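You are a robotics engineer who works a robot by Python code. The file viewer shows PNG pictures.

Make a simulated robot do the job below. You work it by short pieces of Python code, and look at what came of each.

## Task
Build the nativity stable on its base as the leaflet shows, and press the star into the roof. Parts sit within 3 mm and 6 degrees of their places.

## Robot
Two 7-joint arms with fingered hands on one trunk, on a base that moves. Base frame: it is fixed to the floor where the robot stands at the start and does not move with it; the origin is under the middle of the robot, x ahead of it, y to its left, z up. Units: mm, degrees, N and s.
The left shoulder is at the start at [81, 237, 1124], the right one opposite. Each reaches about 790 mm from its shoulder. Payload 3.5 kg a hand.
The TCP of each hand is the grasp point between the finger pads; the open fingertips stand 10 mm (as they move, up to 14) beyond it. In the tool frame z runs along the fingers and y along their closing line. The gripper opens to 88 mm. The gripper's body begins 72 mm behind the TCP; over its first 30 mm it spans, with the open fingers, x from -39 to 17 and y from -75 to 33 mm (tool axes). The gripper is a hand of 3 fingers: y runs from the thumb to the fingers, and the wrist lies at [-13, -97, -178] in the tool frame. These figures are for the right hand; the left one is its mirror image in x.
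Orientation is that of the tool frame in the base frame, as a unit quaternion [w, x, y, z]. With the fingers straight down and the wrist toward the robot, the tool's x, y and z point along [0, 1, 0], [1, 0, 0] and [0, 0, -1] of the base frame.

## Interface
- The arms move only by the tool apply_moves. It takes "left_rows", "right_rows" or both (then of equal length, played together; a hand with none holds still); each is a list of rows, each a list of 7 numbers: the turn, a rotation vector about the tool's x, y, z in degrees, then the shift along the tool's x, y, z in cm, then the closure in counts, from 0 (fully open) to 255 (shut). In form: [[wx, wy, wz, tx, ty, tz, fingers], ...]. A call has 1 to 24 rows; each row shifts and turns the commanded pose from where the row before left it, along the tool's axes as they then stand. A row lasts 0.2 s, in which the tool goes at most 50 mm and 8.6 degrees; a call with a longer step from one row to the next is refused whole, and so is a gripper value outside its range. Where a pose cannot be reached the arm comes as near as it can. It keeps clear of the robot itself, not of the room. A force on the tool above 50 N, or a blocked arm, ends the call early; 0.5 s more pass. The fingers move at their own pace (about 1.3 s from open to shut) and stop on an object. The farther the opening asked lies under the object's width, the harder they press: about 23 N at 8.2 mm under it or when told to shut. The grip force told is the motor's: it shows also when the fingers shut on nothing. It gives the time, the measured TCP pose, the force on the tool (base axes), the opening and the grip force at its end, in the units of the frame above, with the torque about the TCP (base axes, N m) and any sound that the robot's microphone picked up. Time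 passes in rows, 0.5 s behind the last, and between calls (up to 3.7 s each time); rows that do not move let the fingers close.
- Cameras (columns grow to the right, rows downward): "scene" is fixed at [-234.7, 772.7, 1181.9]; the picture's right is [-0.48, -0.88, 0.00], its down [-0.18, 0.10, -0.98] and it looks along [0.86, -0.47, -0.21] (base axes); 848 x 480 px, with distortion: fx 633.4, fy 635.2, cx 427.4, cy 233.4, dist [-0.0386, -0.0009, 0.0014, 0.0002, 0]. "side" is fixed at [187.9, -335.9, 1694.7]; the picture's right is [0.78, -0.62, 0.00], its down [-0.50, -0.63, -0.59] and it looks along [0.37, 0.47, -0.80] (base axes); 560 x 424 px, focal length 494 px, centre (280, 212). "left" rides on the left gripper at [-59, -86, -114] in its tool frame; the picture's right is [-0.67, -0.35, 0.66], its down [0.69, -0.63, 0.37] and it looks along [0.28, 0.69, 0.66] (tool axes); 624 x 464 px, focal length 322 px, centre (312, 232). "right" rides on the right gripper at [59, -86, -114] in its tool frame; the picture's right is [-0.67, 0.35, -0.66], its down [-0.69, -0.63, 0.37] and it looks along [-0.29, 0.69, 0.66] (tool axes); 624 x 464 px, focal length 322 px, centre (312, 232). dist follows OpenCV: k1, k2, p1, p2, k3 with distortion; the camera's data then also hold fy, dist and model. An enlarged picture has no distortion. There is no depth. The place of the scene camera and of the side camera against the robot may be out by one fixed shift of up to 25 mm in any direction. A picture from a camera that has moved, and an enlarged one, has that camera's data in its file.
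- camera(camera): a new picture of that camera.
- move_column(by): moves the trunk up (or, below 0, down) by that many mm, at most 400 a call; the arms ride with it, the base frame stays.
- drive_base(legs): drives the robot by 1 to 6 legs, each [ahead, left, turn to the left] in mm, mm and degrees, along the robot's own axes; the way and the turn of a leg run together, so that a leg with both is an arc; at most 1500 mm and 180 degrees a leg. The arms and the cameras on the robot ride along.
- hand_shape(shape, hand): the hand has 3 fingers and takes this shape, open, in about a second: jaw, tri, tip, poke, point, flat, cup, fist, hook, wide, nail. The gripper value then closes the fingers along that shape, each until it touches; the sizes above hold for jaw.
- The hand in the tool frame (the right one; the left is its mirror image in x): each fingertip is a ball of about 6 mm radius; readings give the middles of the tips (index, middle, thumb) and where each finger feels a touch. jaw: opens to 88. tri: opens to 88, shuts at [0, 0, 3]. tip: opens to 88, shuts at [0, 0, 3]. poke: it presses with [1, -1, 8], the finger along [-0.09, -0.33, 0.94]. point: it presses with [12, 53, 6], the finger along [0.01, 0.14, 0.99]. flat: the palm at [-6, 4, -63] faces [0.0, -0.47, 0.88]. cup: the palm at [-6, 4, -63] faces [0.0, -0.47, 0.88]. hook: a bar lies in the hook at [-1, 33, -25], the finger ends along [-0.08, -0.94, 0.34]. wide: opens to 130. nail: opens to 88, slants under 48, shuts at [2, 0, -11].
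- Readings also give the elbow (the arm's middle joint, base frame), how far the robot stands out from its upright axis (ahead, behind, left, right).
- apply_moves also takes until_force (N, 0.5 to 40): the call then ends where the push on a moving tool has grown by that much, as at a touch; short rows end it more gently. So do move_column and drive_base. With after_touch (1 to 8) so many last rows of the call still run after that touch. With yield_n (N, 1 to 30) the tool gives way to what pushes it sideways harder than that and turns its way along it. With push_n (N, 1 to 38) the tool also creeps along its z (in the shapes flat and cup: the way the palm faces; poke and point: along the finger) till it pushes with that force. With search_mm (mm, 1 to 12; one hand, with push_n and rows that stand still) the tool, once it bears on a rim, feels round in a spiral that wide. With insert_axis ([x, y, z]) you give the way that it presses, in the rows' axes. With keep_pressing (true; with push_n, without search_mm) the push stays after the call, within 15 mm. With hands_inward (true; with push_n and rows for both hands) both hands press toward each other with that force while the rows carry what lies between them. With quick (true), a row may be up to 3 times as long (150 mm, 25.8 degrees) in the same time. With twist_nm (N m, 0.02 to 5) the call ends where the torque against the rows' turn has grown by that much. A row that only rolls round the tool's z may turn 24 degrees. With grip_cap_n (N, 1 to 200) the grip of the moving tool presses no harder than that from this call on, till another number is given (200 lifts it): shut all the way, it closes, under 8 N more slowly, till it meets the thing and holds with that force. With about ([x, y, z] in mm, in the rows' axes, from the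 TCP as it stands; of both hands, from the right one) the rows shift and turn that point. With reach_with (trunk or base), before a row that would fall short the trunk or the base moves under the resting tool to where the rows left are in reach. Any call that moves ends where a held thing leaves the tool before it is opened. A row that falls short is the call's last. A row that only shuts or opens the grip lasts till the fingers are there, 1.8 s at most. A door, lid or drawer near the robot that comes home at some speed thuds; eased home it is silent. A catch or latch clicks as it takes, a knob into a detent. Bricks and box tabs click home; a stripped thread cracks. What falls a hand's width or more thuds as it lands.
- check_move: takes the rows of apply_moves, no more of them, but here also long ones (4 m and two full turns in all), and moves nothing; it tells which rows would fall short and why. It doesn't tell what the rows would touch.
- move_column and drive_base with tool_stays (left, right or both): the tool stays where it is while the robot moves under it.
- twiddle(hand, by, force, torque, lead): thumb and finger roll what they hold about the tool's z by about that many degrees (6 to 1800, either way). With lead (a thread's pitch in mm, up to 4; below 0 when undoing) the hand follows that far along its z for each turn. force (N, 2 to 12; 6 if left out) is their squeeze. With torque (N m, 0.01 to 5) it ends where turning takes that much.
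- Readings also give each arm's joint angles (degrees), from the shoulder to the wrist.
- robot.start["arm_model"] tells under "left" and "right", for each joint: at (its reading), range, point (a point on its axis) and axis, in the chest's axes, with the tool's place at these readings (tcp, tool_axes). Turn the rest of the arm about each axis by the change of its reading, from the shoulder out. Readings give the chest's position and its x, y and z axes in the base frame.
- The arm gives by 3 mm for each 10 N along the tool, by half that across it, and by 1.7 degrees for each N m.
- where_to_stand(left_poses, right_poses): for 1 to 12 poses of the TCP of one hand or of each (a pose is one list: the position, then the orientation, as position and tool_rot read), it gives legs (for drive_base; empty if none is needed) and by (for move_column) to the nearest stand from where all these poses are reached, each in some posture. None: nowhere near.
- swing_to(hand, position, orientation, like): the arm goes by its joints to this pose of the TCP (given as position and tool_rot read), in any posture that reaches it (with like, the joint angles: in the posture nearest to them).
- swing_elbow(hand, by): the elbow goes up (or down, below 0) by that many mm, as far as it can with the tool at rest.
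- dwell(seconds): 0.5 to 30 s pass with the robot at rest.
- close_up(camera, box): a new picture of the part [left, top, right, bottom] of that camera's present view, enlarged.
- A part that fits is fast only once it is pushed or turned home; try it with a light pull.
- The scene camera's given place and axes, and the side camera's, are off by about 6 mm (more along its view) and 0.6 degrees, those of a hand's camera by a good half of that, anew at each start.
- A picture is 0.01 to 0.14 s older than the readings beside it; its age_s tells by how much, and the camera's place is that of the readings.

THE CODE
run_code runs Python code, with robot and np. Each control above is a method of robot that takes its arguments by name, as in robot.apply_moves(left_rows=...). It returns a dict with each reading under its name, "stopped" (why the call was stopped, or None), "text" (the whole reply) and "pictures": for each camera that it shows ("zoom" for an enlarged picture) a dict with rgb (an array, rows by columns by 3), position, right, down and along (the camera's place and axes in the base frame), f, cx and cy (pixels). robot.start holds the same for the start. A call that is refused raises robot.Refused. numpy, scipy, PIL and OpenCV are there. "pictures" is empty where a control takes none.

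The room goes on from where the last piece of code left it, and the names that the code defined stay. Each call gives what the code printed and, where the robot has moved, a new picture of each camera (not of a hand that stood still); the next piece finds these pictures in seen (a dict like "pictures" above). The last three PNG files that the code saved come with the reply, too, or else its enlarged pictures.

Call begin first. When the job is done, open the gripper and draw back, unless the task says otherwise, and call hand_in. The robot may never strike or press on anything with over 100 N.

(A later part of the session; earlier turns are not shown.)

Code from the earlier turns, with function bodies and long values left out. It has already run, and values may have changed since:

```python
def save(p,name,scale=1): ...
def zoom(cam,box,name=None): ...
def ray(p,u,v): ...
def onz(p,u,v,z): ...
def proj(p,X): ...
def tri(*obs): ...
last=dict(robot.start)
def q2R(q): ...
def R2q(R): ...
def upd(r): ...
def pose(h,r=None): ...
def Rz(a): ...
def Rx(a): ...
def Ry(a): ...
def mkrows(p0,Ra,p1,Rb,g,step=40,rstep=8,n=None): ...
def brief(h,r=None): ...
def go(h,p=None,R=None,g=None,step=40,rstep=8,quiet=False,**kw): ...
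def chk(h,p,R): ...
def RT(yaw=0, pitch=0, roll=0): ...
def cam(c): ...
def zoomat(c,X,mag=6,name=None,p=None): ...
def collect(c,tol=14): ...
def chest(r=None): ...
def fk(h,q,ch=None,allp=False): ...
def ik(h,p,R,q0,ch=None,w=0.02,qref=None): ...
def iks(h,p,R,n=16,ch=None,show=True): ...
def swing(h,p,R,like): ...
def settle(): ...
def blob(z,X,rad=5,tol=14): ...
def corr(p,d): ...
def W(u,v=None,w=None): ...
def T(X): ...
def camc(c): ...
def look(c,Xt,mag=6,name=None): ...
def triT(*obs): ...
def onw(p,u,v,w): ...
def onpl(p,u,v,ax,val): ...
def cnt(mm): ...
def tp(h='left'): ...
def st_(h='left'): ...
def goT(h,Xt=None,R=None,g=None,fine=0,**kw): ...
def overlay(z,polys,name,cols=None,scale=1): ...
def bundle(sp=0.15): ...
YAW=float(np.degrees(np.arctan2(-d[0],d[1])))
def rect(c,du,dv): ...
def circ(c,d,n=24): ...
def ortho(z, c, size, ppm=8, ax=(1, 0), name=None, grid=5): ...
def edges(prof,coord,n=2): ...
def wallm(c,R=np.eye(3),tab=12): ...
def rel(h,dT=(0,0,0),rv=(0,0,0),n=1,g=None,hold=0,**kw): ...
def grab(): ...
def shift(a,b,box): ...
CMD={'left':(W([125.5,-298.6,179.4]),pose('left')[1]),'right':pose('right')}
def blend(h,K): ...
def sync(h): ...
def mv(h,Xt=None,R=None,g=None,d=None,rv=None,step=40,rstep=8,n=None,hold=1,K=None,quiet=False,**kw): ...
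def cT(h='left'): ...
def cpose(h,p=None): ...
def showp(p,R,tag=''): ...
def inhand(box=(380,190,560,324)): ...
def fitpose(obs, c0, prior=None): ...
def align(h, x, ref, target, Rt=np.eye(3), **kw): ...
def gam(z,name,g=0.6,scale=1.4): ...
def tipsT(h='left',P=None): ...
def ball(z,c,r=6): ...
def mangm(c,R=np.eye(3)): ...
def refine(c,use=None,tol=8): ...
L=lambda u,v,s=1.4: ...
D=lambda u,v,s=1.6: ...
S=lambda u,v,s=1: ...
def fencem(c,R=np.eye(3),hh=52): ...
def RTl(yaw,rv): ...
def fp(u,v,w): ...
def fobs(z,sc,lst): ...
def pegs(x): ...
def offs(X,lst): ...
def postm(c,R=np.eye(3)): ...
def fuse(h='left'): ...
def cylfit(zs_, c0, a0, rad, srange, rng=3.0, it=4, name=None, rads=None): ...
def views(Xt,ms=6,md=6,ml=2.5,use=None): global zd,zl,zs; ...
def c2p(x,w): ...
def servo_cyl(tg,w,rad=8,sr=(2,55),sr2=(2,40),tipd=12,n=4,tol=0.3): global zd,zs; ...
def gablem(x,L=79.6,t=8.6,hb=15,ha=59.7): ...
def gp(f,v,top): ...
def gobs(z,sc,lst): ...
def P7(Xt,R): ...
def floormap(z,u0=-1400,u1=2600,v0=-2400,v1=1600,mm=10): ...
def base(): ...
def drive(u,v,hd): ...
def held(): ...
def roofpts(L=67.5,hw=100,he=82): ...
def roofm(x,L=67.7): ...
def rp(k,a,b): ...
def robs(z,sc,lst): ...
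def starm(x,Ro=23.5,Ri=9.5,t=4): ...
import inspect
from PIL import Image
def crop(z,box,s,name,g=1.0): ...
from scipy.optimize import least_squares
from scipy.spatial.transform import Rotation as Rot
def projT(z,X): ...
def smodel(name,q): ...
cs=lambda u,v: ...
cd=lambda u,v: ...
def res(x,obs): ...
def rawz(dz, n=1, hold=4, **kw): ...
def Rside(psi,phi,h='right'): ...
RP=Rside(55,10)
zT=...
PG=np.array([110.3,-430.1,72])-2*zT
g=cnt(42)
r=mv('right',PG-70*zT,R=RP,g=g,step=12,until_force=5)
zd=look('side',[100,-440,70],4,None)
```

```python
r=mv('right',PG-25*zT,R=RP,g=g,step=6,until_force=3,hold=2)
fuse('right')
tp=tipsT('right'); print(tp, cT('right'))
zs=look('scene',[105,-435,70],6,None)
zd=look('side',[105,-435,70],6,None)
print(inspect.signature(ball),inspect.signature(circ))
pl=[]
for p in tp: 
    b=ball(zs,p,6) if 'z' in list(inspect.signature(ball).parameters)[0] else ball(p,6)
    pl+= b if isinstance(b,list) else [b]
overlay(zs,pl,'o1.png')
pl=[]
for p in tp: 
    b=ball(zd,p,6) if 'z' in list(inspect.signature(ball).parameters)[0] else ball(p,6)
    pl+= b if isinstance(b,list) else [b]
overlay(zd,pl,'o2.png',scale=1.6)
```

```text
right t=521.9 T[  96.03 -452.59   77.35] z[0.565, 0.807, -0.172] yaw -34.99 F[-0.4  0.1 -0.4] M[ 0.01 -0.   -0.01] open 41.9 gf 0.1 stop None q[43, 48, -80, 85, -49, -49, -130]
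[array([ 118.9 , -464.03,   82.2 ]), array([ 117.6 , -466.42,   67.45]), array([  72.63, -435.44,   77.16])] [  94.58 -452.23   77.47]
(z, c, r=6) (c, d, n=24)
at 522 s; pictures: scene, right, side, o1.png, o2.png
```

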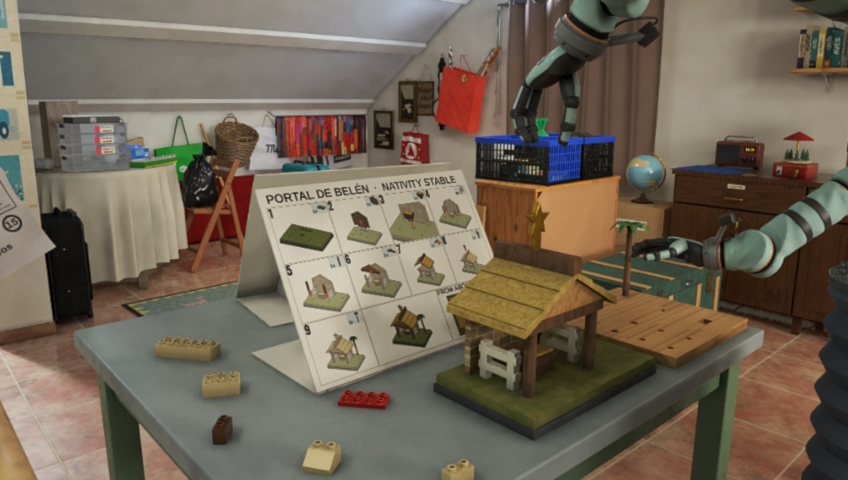

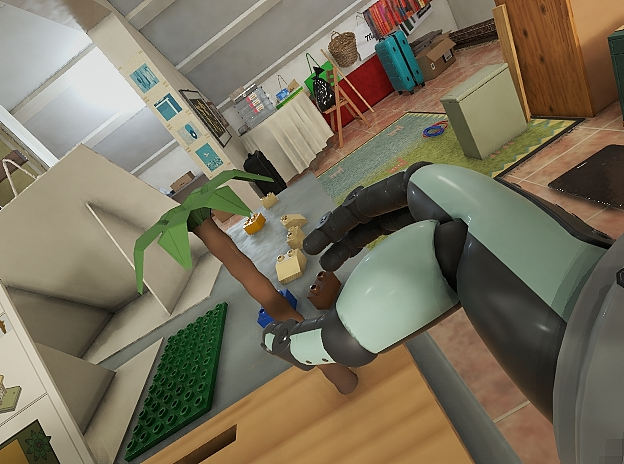

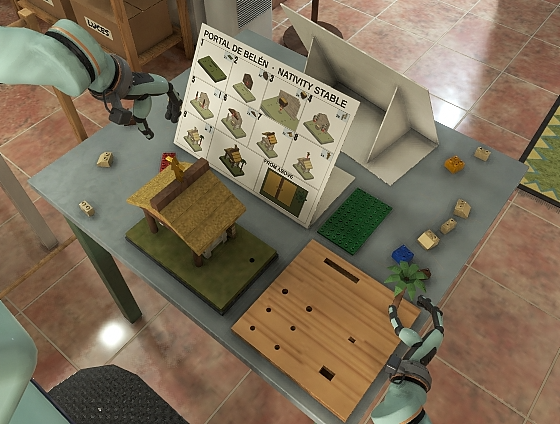

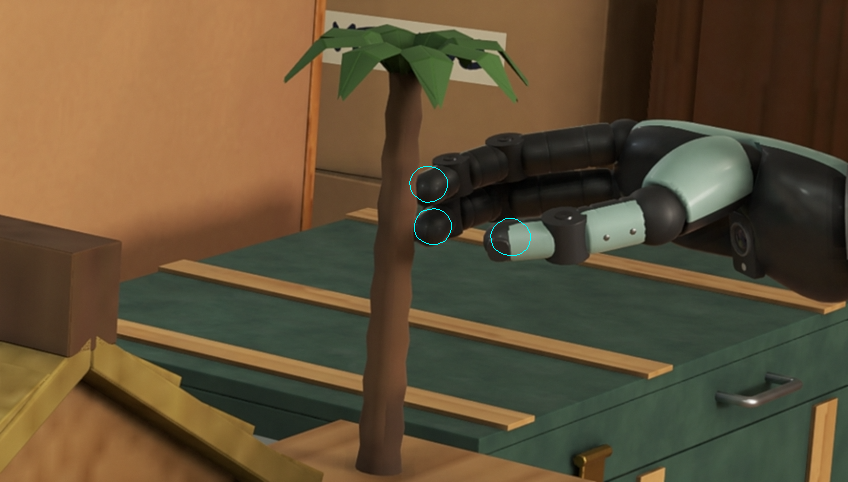

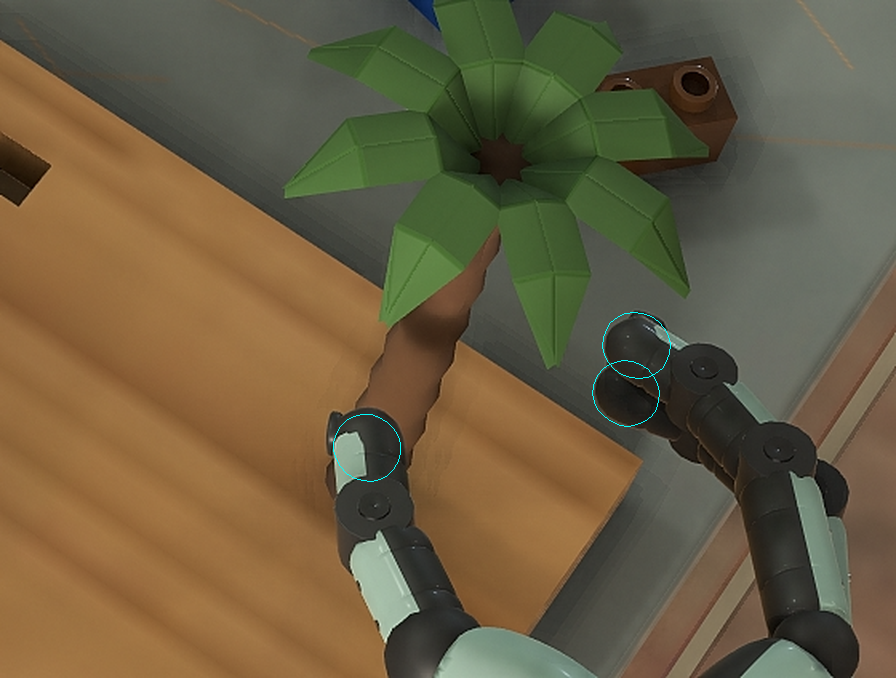

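```python
yT=np.array([np.sin(np.radians(55)),-np.cos(np.radians(55)),0])
PG=np.array([110.6,-430.1,70])-1.8*zT+1.0*yT
r=mv('right',PG,R=RP,g=g,step=3,until_force=3,hold=2,K=0)
r=mv('right',g=cnt(22),hold=3,K=0)
tp=tipsT('right'); print(tp, cT('right'))
zs=look('scene',[110,-430,70],6,None)
zd=look('side',[110,-430,70],6,None)
ax=[np.array([[110,-430.07,-7.5],[111.08,-430.16,125]])]
overlay(zs,[ball(zs,p,6) for p in tp]+ax,'o1.png')
overlay(zd,[ball(zd,p,6) for p in tp]+ax,'o2.png',scale=1.6)
```

```text
right t=524.4 T[ 109.46 -433.81   71.65] z[0.565, 0.807, -0.172] yaw -34.99 F[ 0.3  0.7 -0.9] M[-0.   -0.01 -0.03] open 41.9 gf 0.0 stop None q[44, 44, -80, 80, -49, -48, -130]
right t=526.2 T[ 109.4  -433.6    71.65] z[0.565, 0.807, -0.172] yaw -34.99 F[-0.1  0.2 -0.6] M[-0.01  0.    0.  ] open 21.6 gf 0.0 stop None q[44, 44, -80, 80, -49, -48, -130]
[array([ 127.22, -438.61,   74.73]), array([ 125.25, -441.26,   60.08]), array([  97.45, -420.63,   70.06])] [ 110.4  -432.13   70.31]
at 527 s; pictures: scene, right, side, o1.png, o2.png
```

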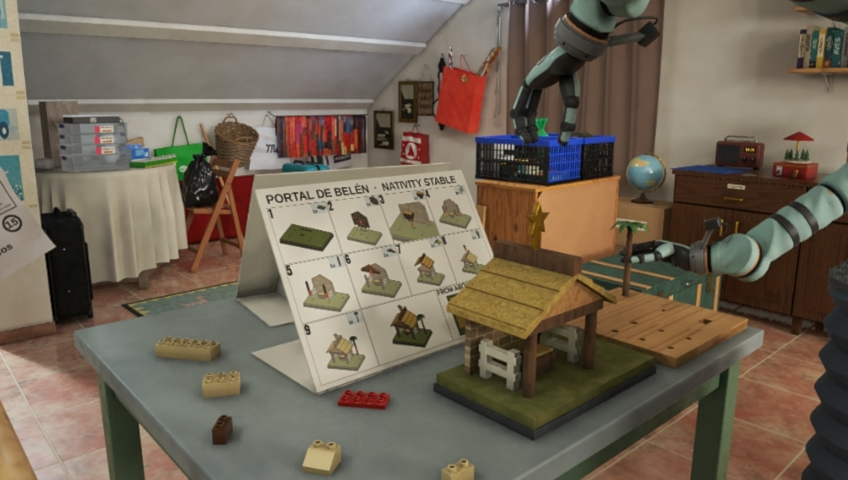

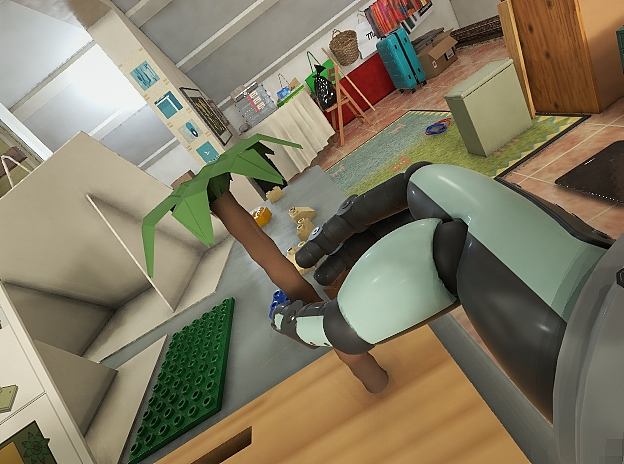

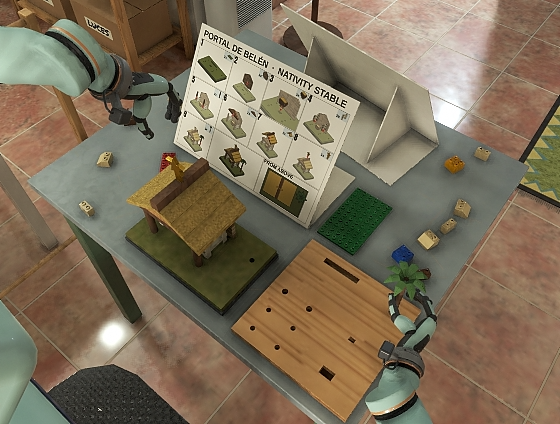

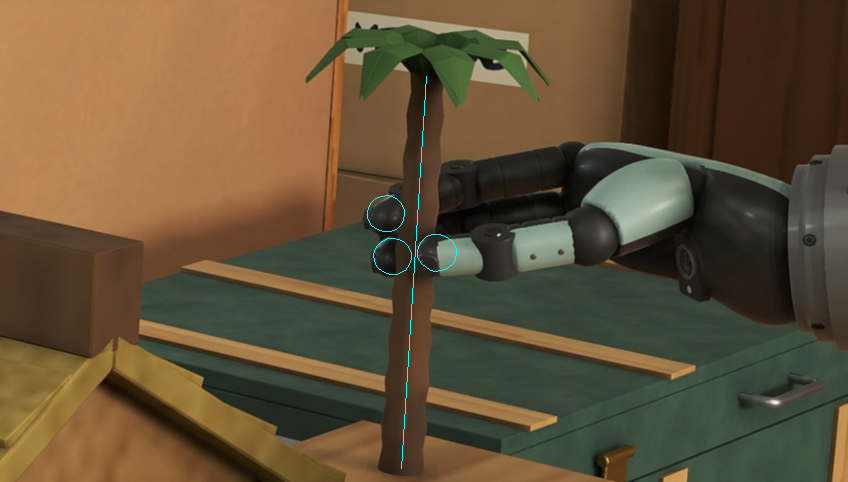

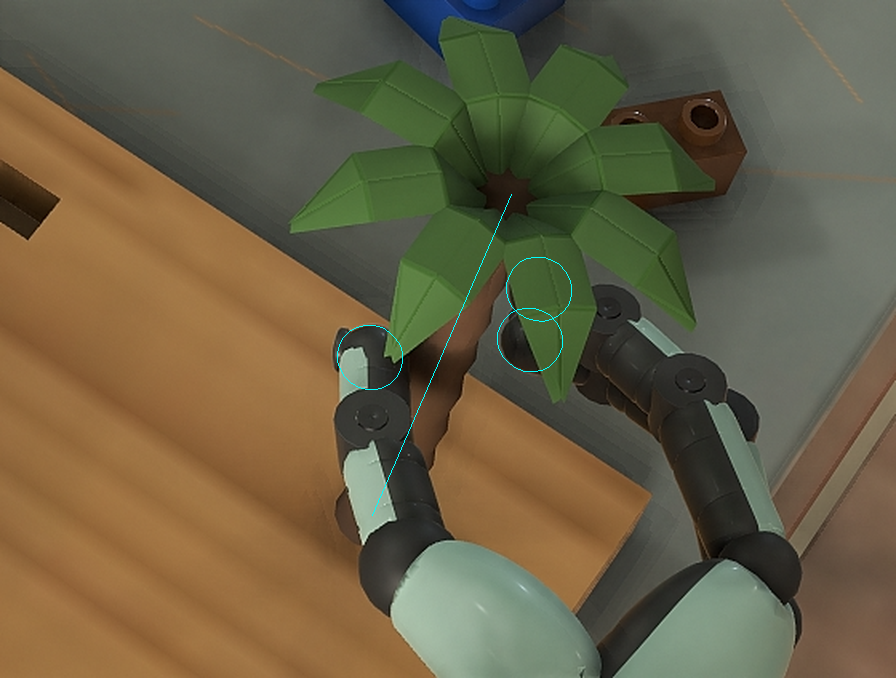

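```python
r=mv('right',g=255,hold=7,K=0,grip_cap_n=10)
print(r['right_fingertips'], r.get('right_touch'), r.get('right_mean force'))
zs=look('scene',[110,-430,70],6,None)
zd=look('side',[110,-430,70],6,None)
overlay(zs,ax,'o1.png')
overlay(zd,ax,'o2.png',scale=1.6)
```

```text
right t=529.1 T[ 109.4  -433.6    71.65] z[0.563, 0.808, -0.174] yaw -34.88 F[ 0.   0.1 -0.1] M[-0.04  0.02 -0.01] open 7.6 gf 10.1 stop None q[44, 44, -80, 80, -49, -48, -130]
    ['right_touch: [[4.9, 5.1, 3.5], [-9.0, 5.2, 2.5], [0.0, -6.7, 1.9]]']
[[4.4, 8.1, 4.4], [-9.3, 10.2, 3.0], [-0.1, -11.1, 1.4]] [[4.9, 5.1, 3.5], [-9.0, 5.2, 2.5], [0.0, -6.7, 1.9]] [-0.37, -0.04, -0.03]
at 529 s; pictures: scene, right, side, o1.png, o2.png
```

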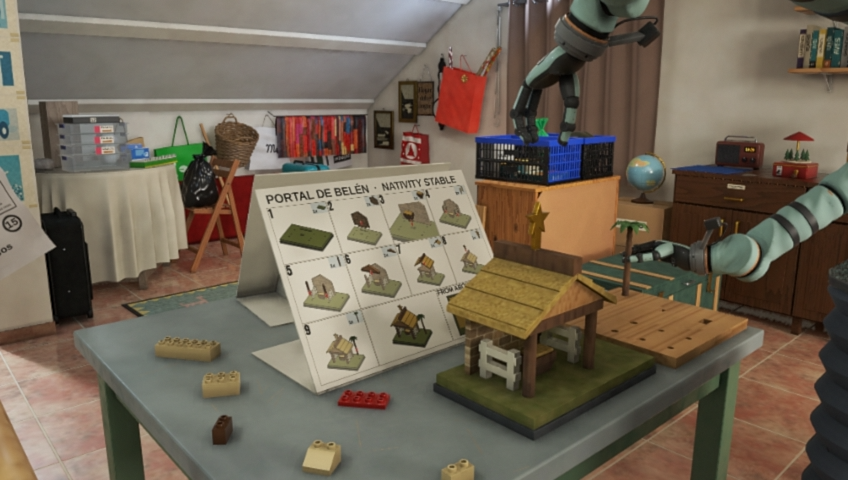

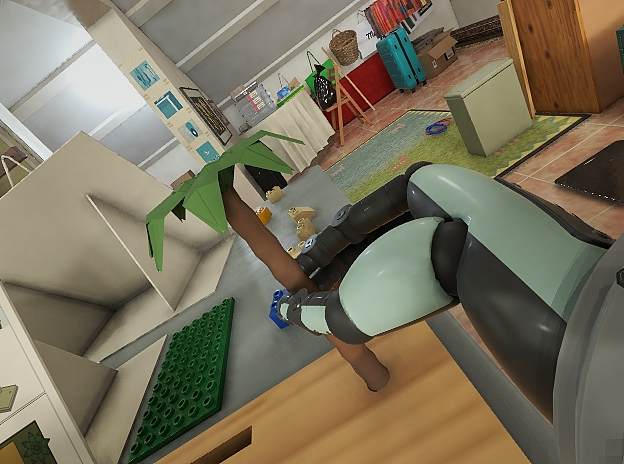

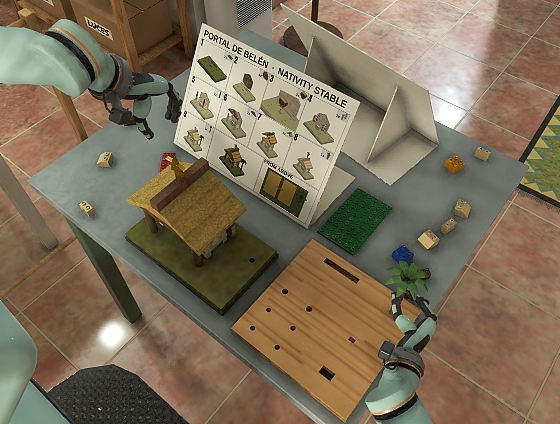

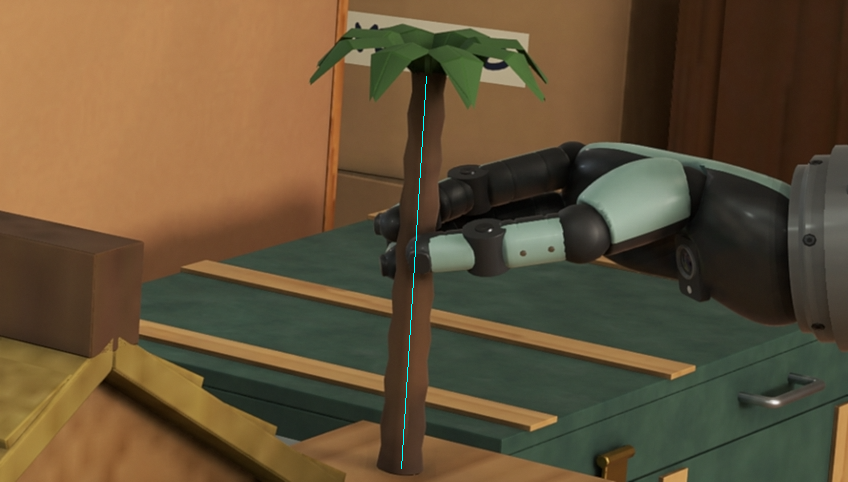

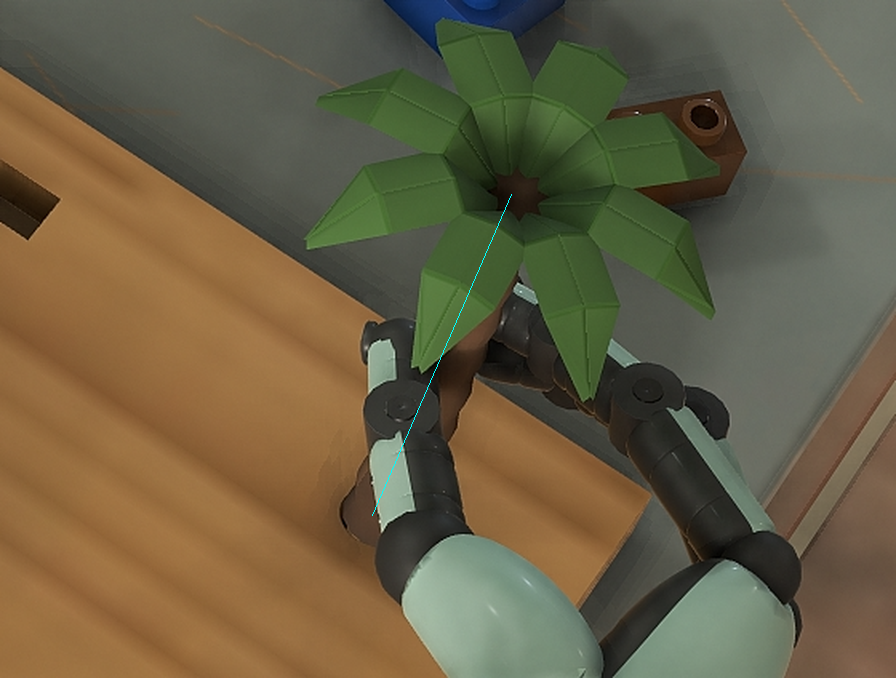

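```python
c=cT('right')
r=mv('right',c+[0,0,20],step=2,K=0,until_force=6)
r=mv('right',c+[0,0,45],step=6,K=0)
zs=look('scene',[110,-430,95],5.5,'zs.png')
zd=look('side',[110,-430,95],5,None); save(zd,'zd.png',1.6)
```

```text
right t=531.5 T[ 110.38 -432.48   90.15] z[0.563, 0.808, -0.174] yaw -34.88 F[-1.2 -0.3 -0.3] M[-0.01  0.01  0.  ] open 7.6 gf 9.9 stop None q[45, 46, -79, 84, -44, -48, -134]
    ['right_touch: [[5.0, 5.1, 3.6], [-9.2, 5.2, 2.8], [1.4, -7.1, 2.2]]']
right t=532.8 T[ 109.87 -432.47  114.65] z[0.558, 0.811, -0.175] yaw -34.57 F[-0.3  0.2  0.6] M[-0.03 -0.02  0.03] open 7.6 gf 10.4 stop None q[47, 49, -79, 89, -40, -48, -138]
    ['right_touch: [[5.3, 4.4, 2.5], [-9.5, 4.8, 3.0], [1.4, -7.1, 1.5]]']
at 533 s; pictures: scene, right, side, zs.png, zd.png
```

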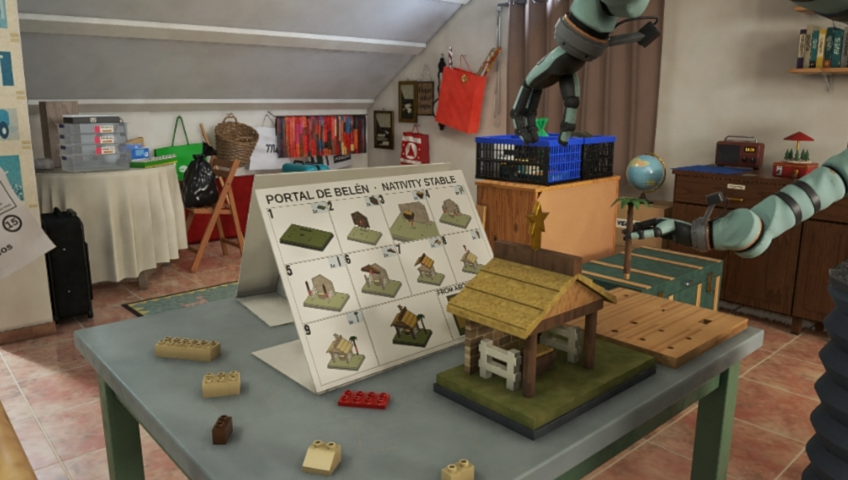

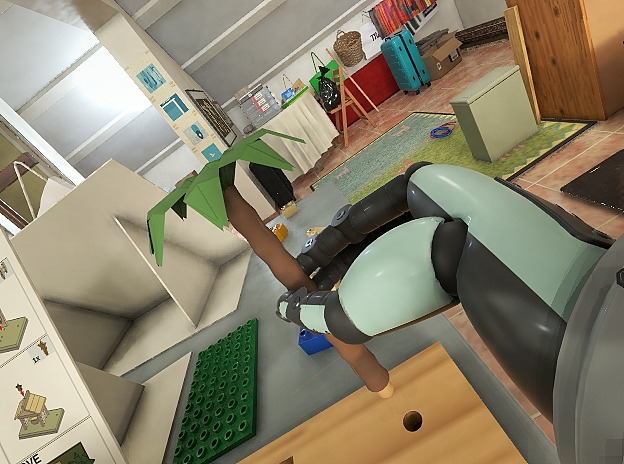

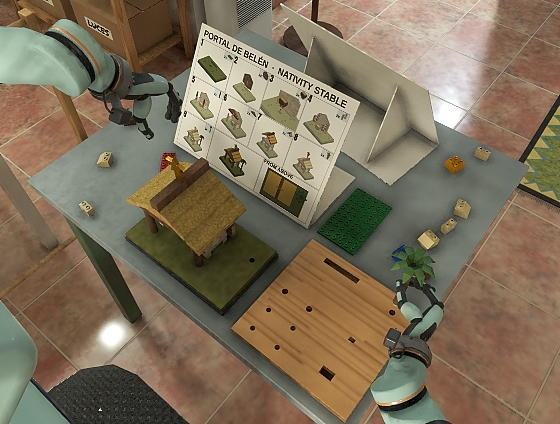

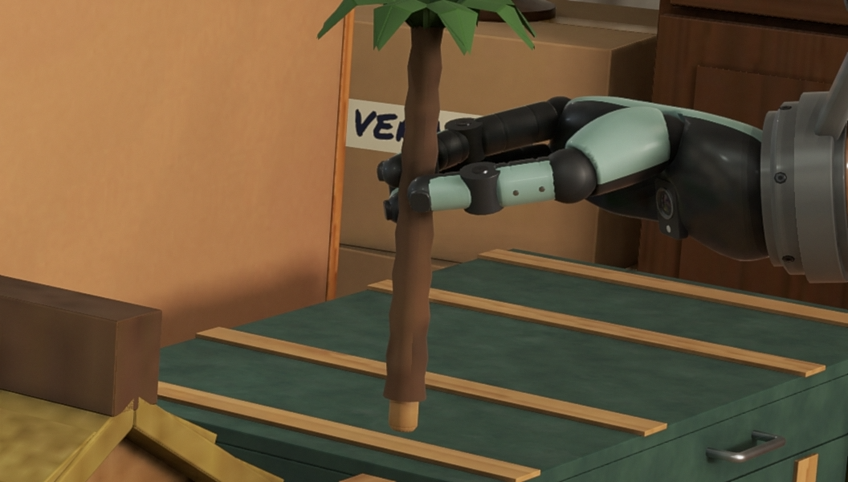

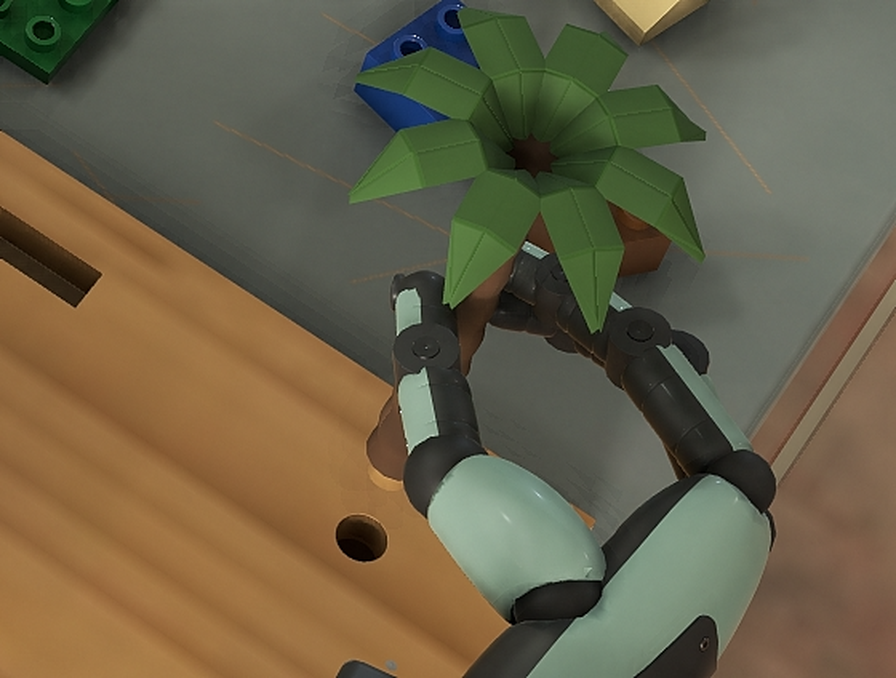

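```python
def leafyaw(z,tips,w,s=1.6):
    P=np.array([onw(z,u/s,v/s,w) for u,v in tips])
    A=np.c_[2*P[:,:2],np.ones(len(P))]; b=(P[:,:2]**2).sum(1); sol=np.linalg.lstsq(A,b,rcond=None)[0]; c=sol[:2]
    a=np.degrees(np.arctan2(P[:,1]-c[1],P[:,0]-c[0])); e=(a+22.5)%45-22.5
    print('crown',np.round(c,2),round(np.sqrt(sol[2]+c@c),1),np.round(e,1),round(e.mean(),1))
    return c,e.mean()
cc,yw=leafyaw(zd,[(350,200),(450,308),(597,333),(703,261),(706,136),(355,78)],167.5)
RP2=Rside(55-yw,10)
r=mv('right',[60,-300,118],R=RP2,step=12)
r=mv('right',[25,-205,118],R=RP2,step=10,until_force=4,hold=2)
fuse('right')
zs=look('scene',[25,-200,115],4,'zs.png')
zd=look('side',[25,-180,80],4,None); save(zd,'zd.png',1.6)
```

```text
crown [ 112.95 -430.7 ] 39.0 [5.6 6.2 5.2 4.3 4.6 5.9] 5.3
right t=535.8 T[  60.55 -299.3   117.25] z[0.635, 0.752, -0.177] yaw -40.21 F[-0.2  0.7 -0.3] M[ 0.02  0.03 -0.01] open 7.5 gf 10.3 stop None q[43, 30, -76, 95, -22, -72, -155]
    ['right_touch: [[5.4, 4.8, 2.7], [-9.1, 5.3, 2.6], [-0.1, -6.3, 1.8]]']
right t=540.4 T[  24.   -206.71  117.65] z[0.635, 0.752, -0.177] yaw -40.21 F[-0.1  0.2  0.7] M[0.03 0.01 0.02] open 7.5 gf 10.0 stop None q[42, 15, -76, 89, -21, -80, -158]
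    ['right_touch: [[4.9, 4.7, 3.0], [-9.0, 6.7, 2.8], [-0.7, -6.7, 2.0]]']
at 540 s; pictures: scene, right, side, zs.png, zd.png
```

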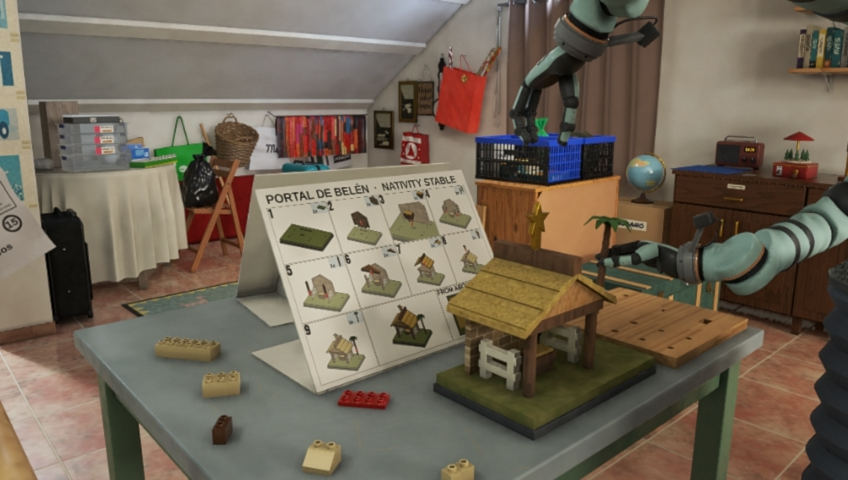

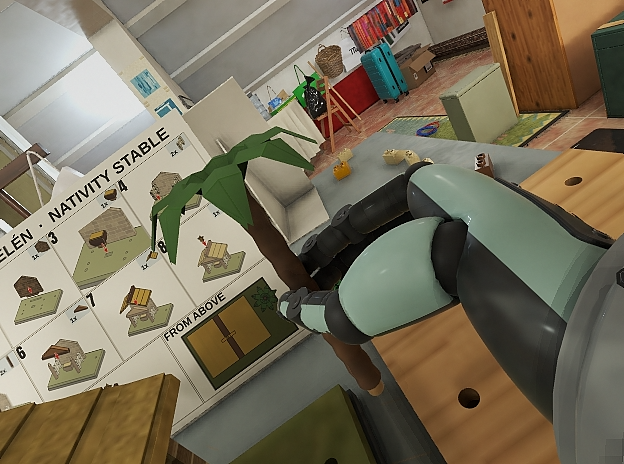

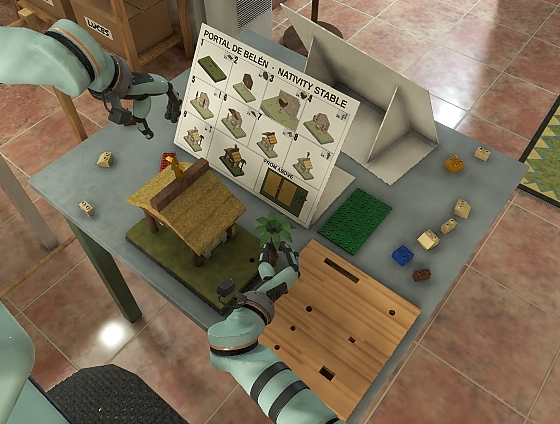

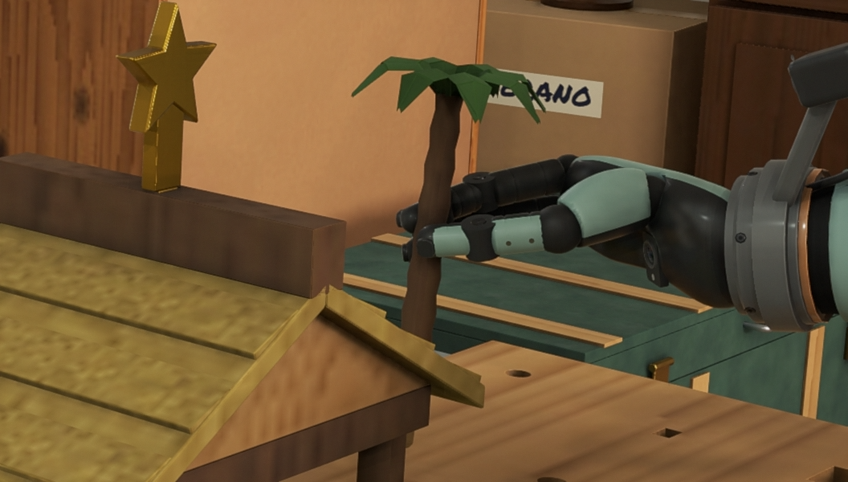

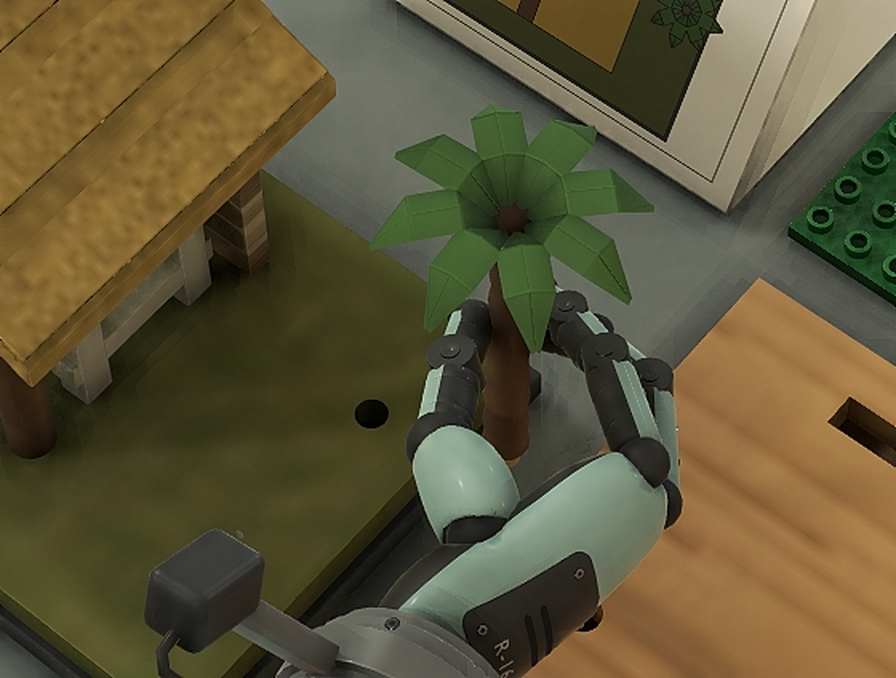

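```python
za=zoom('right',[130,100,450,430],None)
r=robot.dwell(seconds=3); upd(r)
zb=zoom('right',[130,100,450,430],None)
d=np.abs(za['rgb'].astype(int)-zb['rgb'].astype(int)).max(2)
im=np.concatenate([za['rgb'],np.dstack([np.clip(d*4,0,255).astype(np.uint8)]*3)],1); Image.fromarray(im).save('diff.png')
zs=look('scene',[25,-205,108],4.5,None); crop(zs,(280,0,580,480),2,'c1.png',0.7)
zd=look('side',[25,-205,100],6,None); crop(zd,(0,0,560,424),1.6,'c2.png',0.6)
```

```text
at 543 s; pictures: scene, side, diff.png, c1.png, c2.png
```

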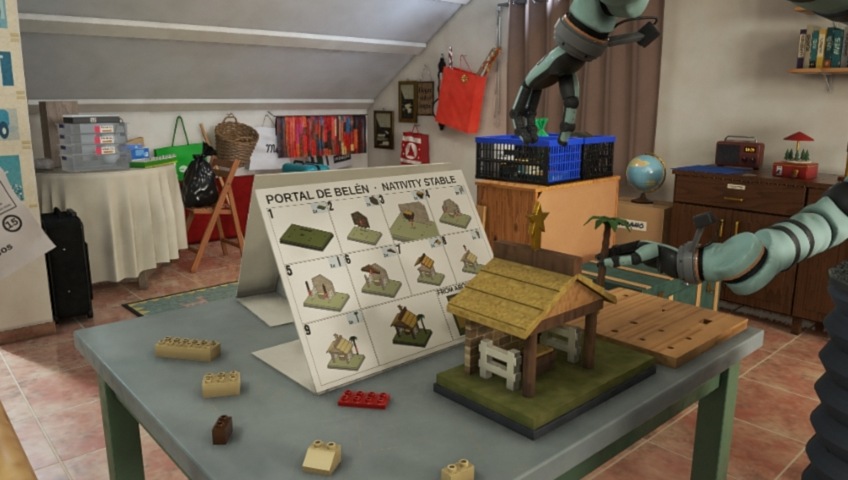

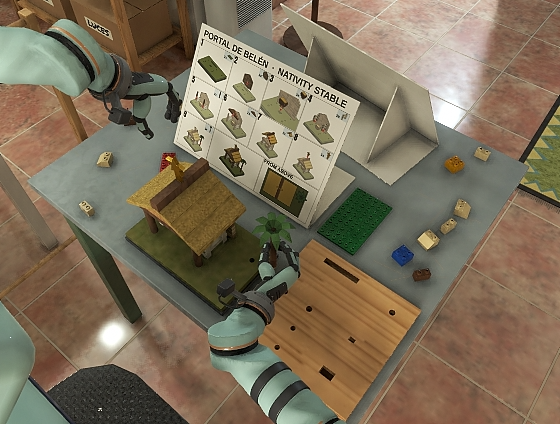

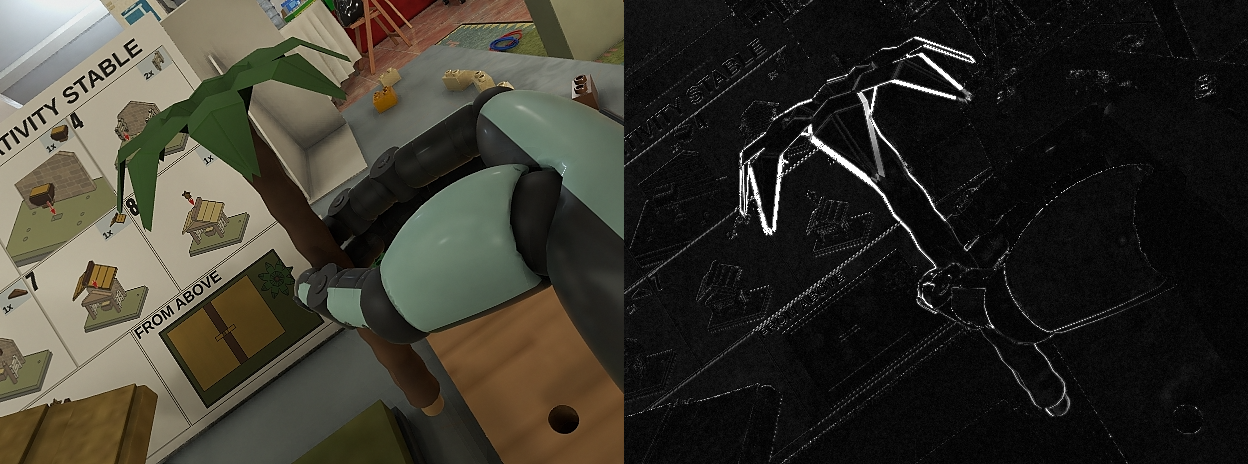

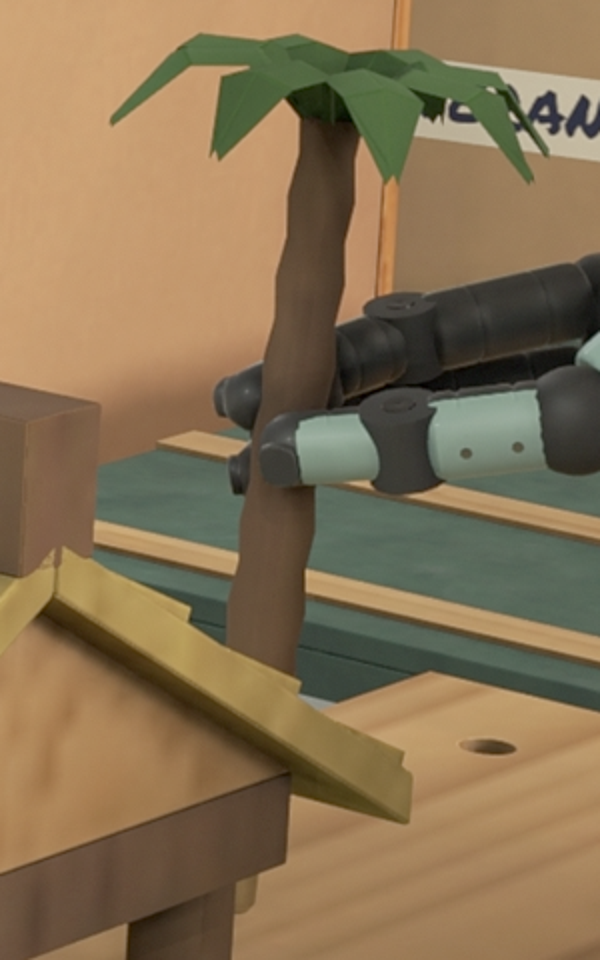

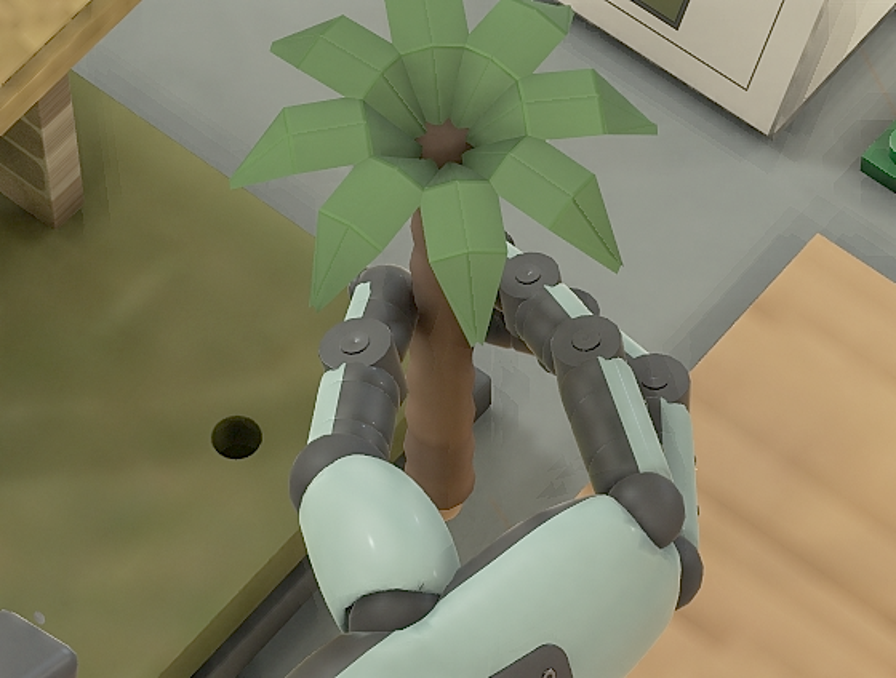

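```python
def tipm(a): return np.array([39.1*np.cos(np.radians(a)),39.1*np.sin(np.radians(a)),130.3])
def palmfit(obs,x0,edges=[]):
    def res(x):
        Rm=Rot.from_rotvec(np.radians(x[3:6])).as_matrix()
        o=[projT(z,x[:3]+Rm@np.array(m,float))-np.array(p) for z,m,p in obs]
        o=list(np.concatenate(o))
        for z,hh,rad,side,p in edges:   # silhouette point of the axis-symmetric body at height hh
            c=projT(z,x[:3]+Rm@np.array([0,0,hh])); c2=projT(z,x[:3]+Rm@np.array([0,0,hh+10]))
            a=(c2-c)/np.linalg.norm(c2-c); n=np.array([-a[1],a[0]])  # right of the upward axis
            dist=(W(x[:3]+Rm@np.array([0,0,hh]))-np.array(z['position']))@np.array(z['along'])
            o.append(2*((np.array(p)-c)@n-side*rad*z['f']/dist))
        return np.array(o)
    s=least_squares(res,x0); Rm=Rot.from_rotvec(np.radians(s.x[3:6])).as_matrix()
    print('pose',np.round(s.x,2),'peg end',np.round(s.x[:3]+Rm@[0,0,-12],2)); print(np.round(s.fun,1))
    return s.x
def palmm(x):
    Rm=Rot.from_rotvec(np.radians(x[3:6])).as_matrix(); f=lambda P:np.array([x[:3]+Rm@np.array(p,float) for p in P])
    th=np.radians(np.arange(0,361,15))
    out=[f(np.c_[r*np.cos(th),r*np.sin(th),np.full(len(th),h)]) for r,h in [(7.4,0),(5.2,-10.5),(4,-12)]]
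    out.append(f([[0,0,-12],[0,0,135]])); out.append(f([tipm(a) for a in range(0,361,45)]))
    return out
c1=lambda u,v:(280+u/2,v/2); c2=lambda u,v:(u/1.6,v/1.6)
obs=[(zs,tipm(45),c1(110,125)),(zs,tipm(90),c1(214,157)),(zs,tipm(135),c1(391,181)),(zs,tipm(180),c1(532,182)),(zs,tipm(225),c1(549,157)),
(zd,tipm(135),c2(230,187)),(zd,tipm(180),c2(313,308)),(zd,tipm(225),c2(478,346)),(zd,tipm(270),c2(621,270)),(zd,tipm(315),c2(657,131)),(zd,tipm(90),c2(271,47))]
xp=palmfit(obs,[28,-200,40,0,0,0])
xp=palmfit(obs,xp,[(zs,-6,5.2,1,c1(257,888)),(zd,0,7.4,1,c2(473,482)),(zd,10,7,-1,c2(403,455))])
overlay(zs,palmm(xp),'o1.png',scale=1.5); overlay(zd,palmm(xp),'o2.png',scale=1.6)
print(cT('right'), last['right_joint angles'])
```

```text
pose [  25.41 -200.07   40.34    3.49   -1.99    3.02] peg end [  25.8  -199.33   28.37]
[-0.2  0.2  0.2  0.8  1.1  0.7  0.7 -0.2 -0.1  0.  -0.7 -2.2  0.2  1.1 -0.   0.3  0.3  0.2  0.3 -0.6  0.4 -0.7]
pose [  26.4  -200.18   40.48    3.45   -2.42    2.95] peg end [  26.89 -199.44   28.51]
[-0.1 -0.6  0.1  0.6  1.   1.1  0.6  0.3 -0.1  0.2 -0.7 -2.1  0.1  1.3 -0.1  0.5  0.3  0.   0.5 -1.1  0.6 -0.8 -0.3 -0.2  0.3]
[  24.05 -205.93  117.61] [42.4, 14.7, -76.4, 88.6, -21.0, -80.2, -158.1]
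at 543 s; pictures: o1.png, o2.png
```

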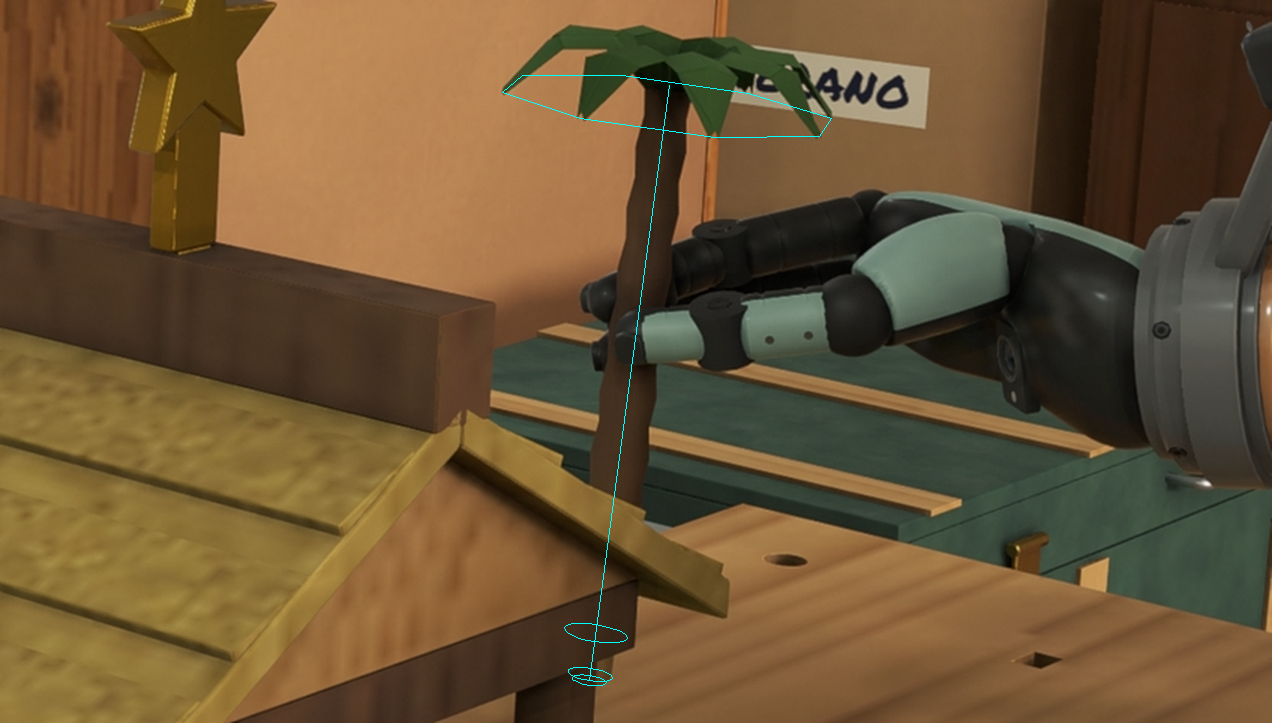

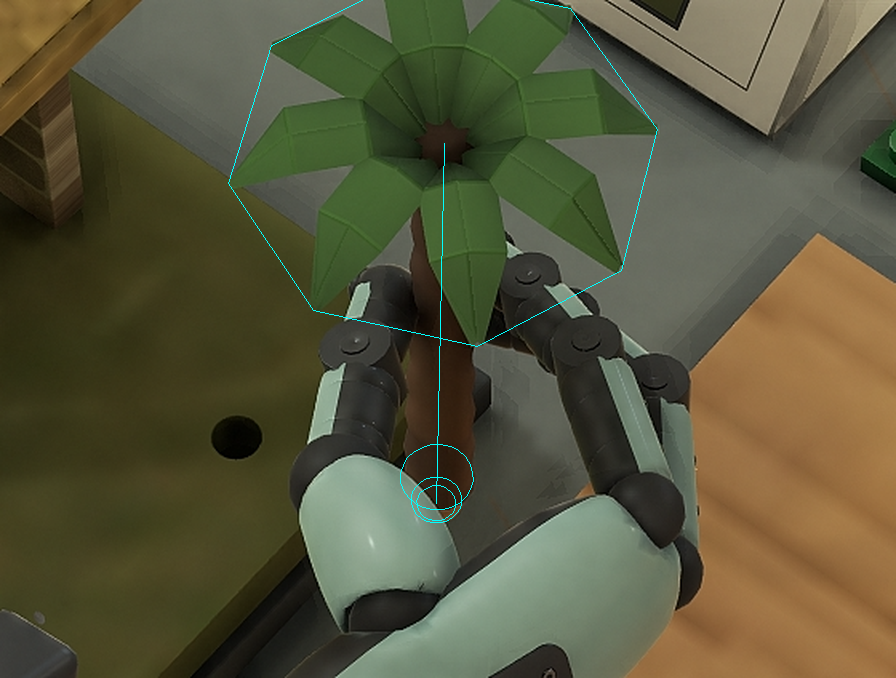

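```python
print(CMD['right'])
HP=np.array([24.94,-144.93,0.])
Rz=Rot.from_euler('z',YAW,degrees=True).as_matrix()
def tgt(x,ref,target,Rt=np.eye(3)):
    P,Rc=CMD['right'][0],CMD['right'][1]
    Rm=Rot.from_rotvec(np.radians(x[3:6])).as_matrix()
    dR=Rt@Rm.T
    pr=x[:3]+Rm@np.array(ref,float)
    Pn=np.array(target)+dR@(T(P)-pr)
    return Pn, Rz@dR@Rz.T@Rc
try:
    Pn,Rn=tgt(xp,[0,0,-12],HP+[0,0,6]); print(Pn)
    q0=np.array(last['right_joint angles'])
    print(ik('right',W(Pn),Rn,q0)); print(ik('right',W(Pn-[0,0,18]),Rn,q0))
    P,Rc=CMD['right'][0],CMD['right'][1]
    rv=np.degrees(Rot.from_matrix(Rc.T@Rn).as_rotvec()); t=Rc.T@(W(Pn)-P)/10; t2=Rn.T@np.array([0,0,-1.8])
    print(robot.check_move(right_rows=[[*rv,*t,255],[0,0,0,*t2,255]])['text'])
except Exception as e:
    import traceback; traceback.print_exc()
```

```text
(array([468.38,  50.07, 922.56]), array([[ 0.08,  0.89,  0.45],
       [ 0.15, -0.46,  0.87],
       [ 0.98, -0.  , -0.18]]))
[  25.68 -145.99   95.37]
(array([  65.81,    0.83, -101.68,   71.49,   11.68,  -96.81, -132.54]), np.float64(0.016681094712181085), np.float64(23.83199985661043))
(array([  62.56,   -0.6 , -101.1 ,   67.11,    7.15,  -93.67, -133.51]), np.float64(0.01890060304470646), np.float64(22.401244257058767))
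every row is in reach
right fingertips at the last pose, as now bent (base frame): [[465.0, 109.0, 887.0], [465.0, 104.0, 873.0], [447.0, 116.0, 882.0]]
at 543 s; pictures: scene, side
```

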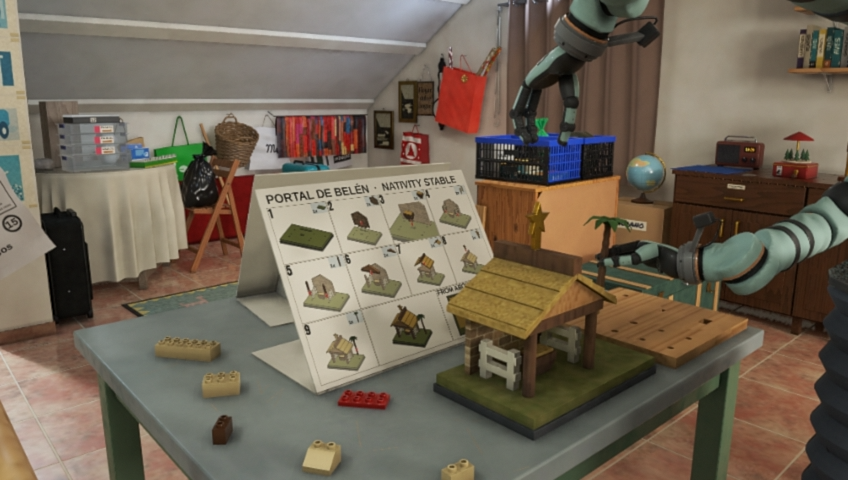

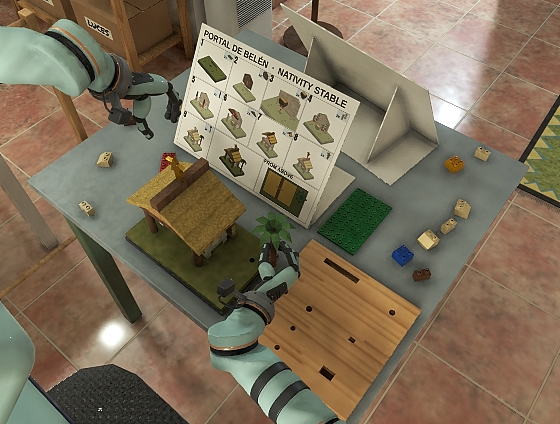

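```python
r=mv('right',Pn,R=Rn,g=255,step=10,hold=2,K=0,grip_cap_n=7)
zs=look('scene',[25,-145,95],4.5,None); crop(zs,(280,0,580,480),2,'c1.png',0.7)
zd=look('side',[25,-145,80],6,None); crop(zd,(0,0,560,424),1.6,'c2.png',0.6)
zr=zoom('right',[330,345,430,420],None); crop(zr,(0,0,624,464),1.3,'c3.png',0.6)
```

```text
right t=545.3 T[  24.44 -146.08   95.55] z[0.66, 0.71, -0.246] yaw -42.81 F[-0.8  0.5  0. ] M[ 0.01 -0.    0.04] open 6.3 gf 6.8 stop None q[49, 2, -81, 73, -13, -86, -154]
    ['right_touch: [[4.3, 3.8, 2.9], [-9.3, 6.0, 4.6], [0.0, -7.4, 2.3]]']
at 545 s; pictures: scene, right, side, c1.png, c2.png, c3.png
```

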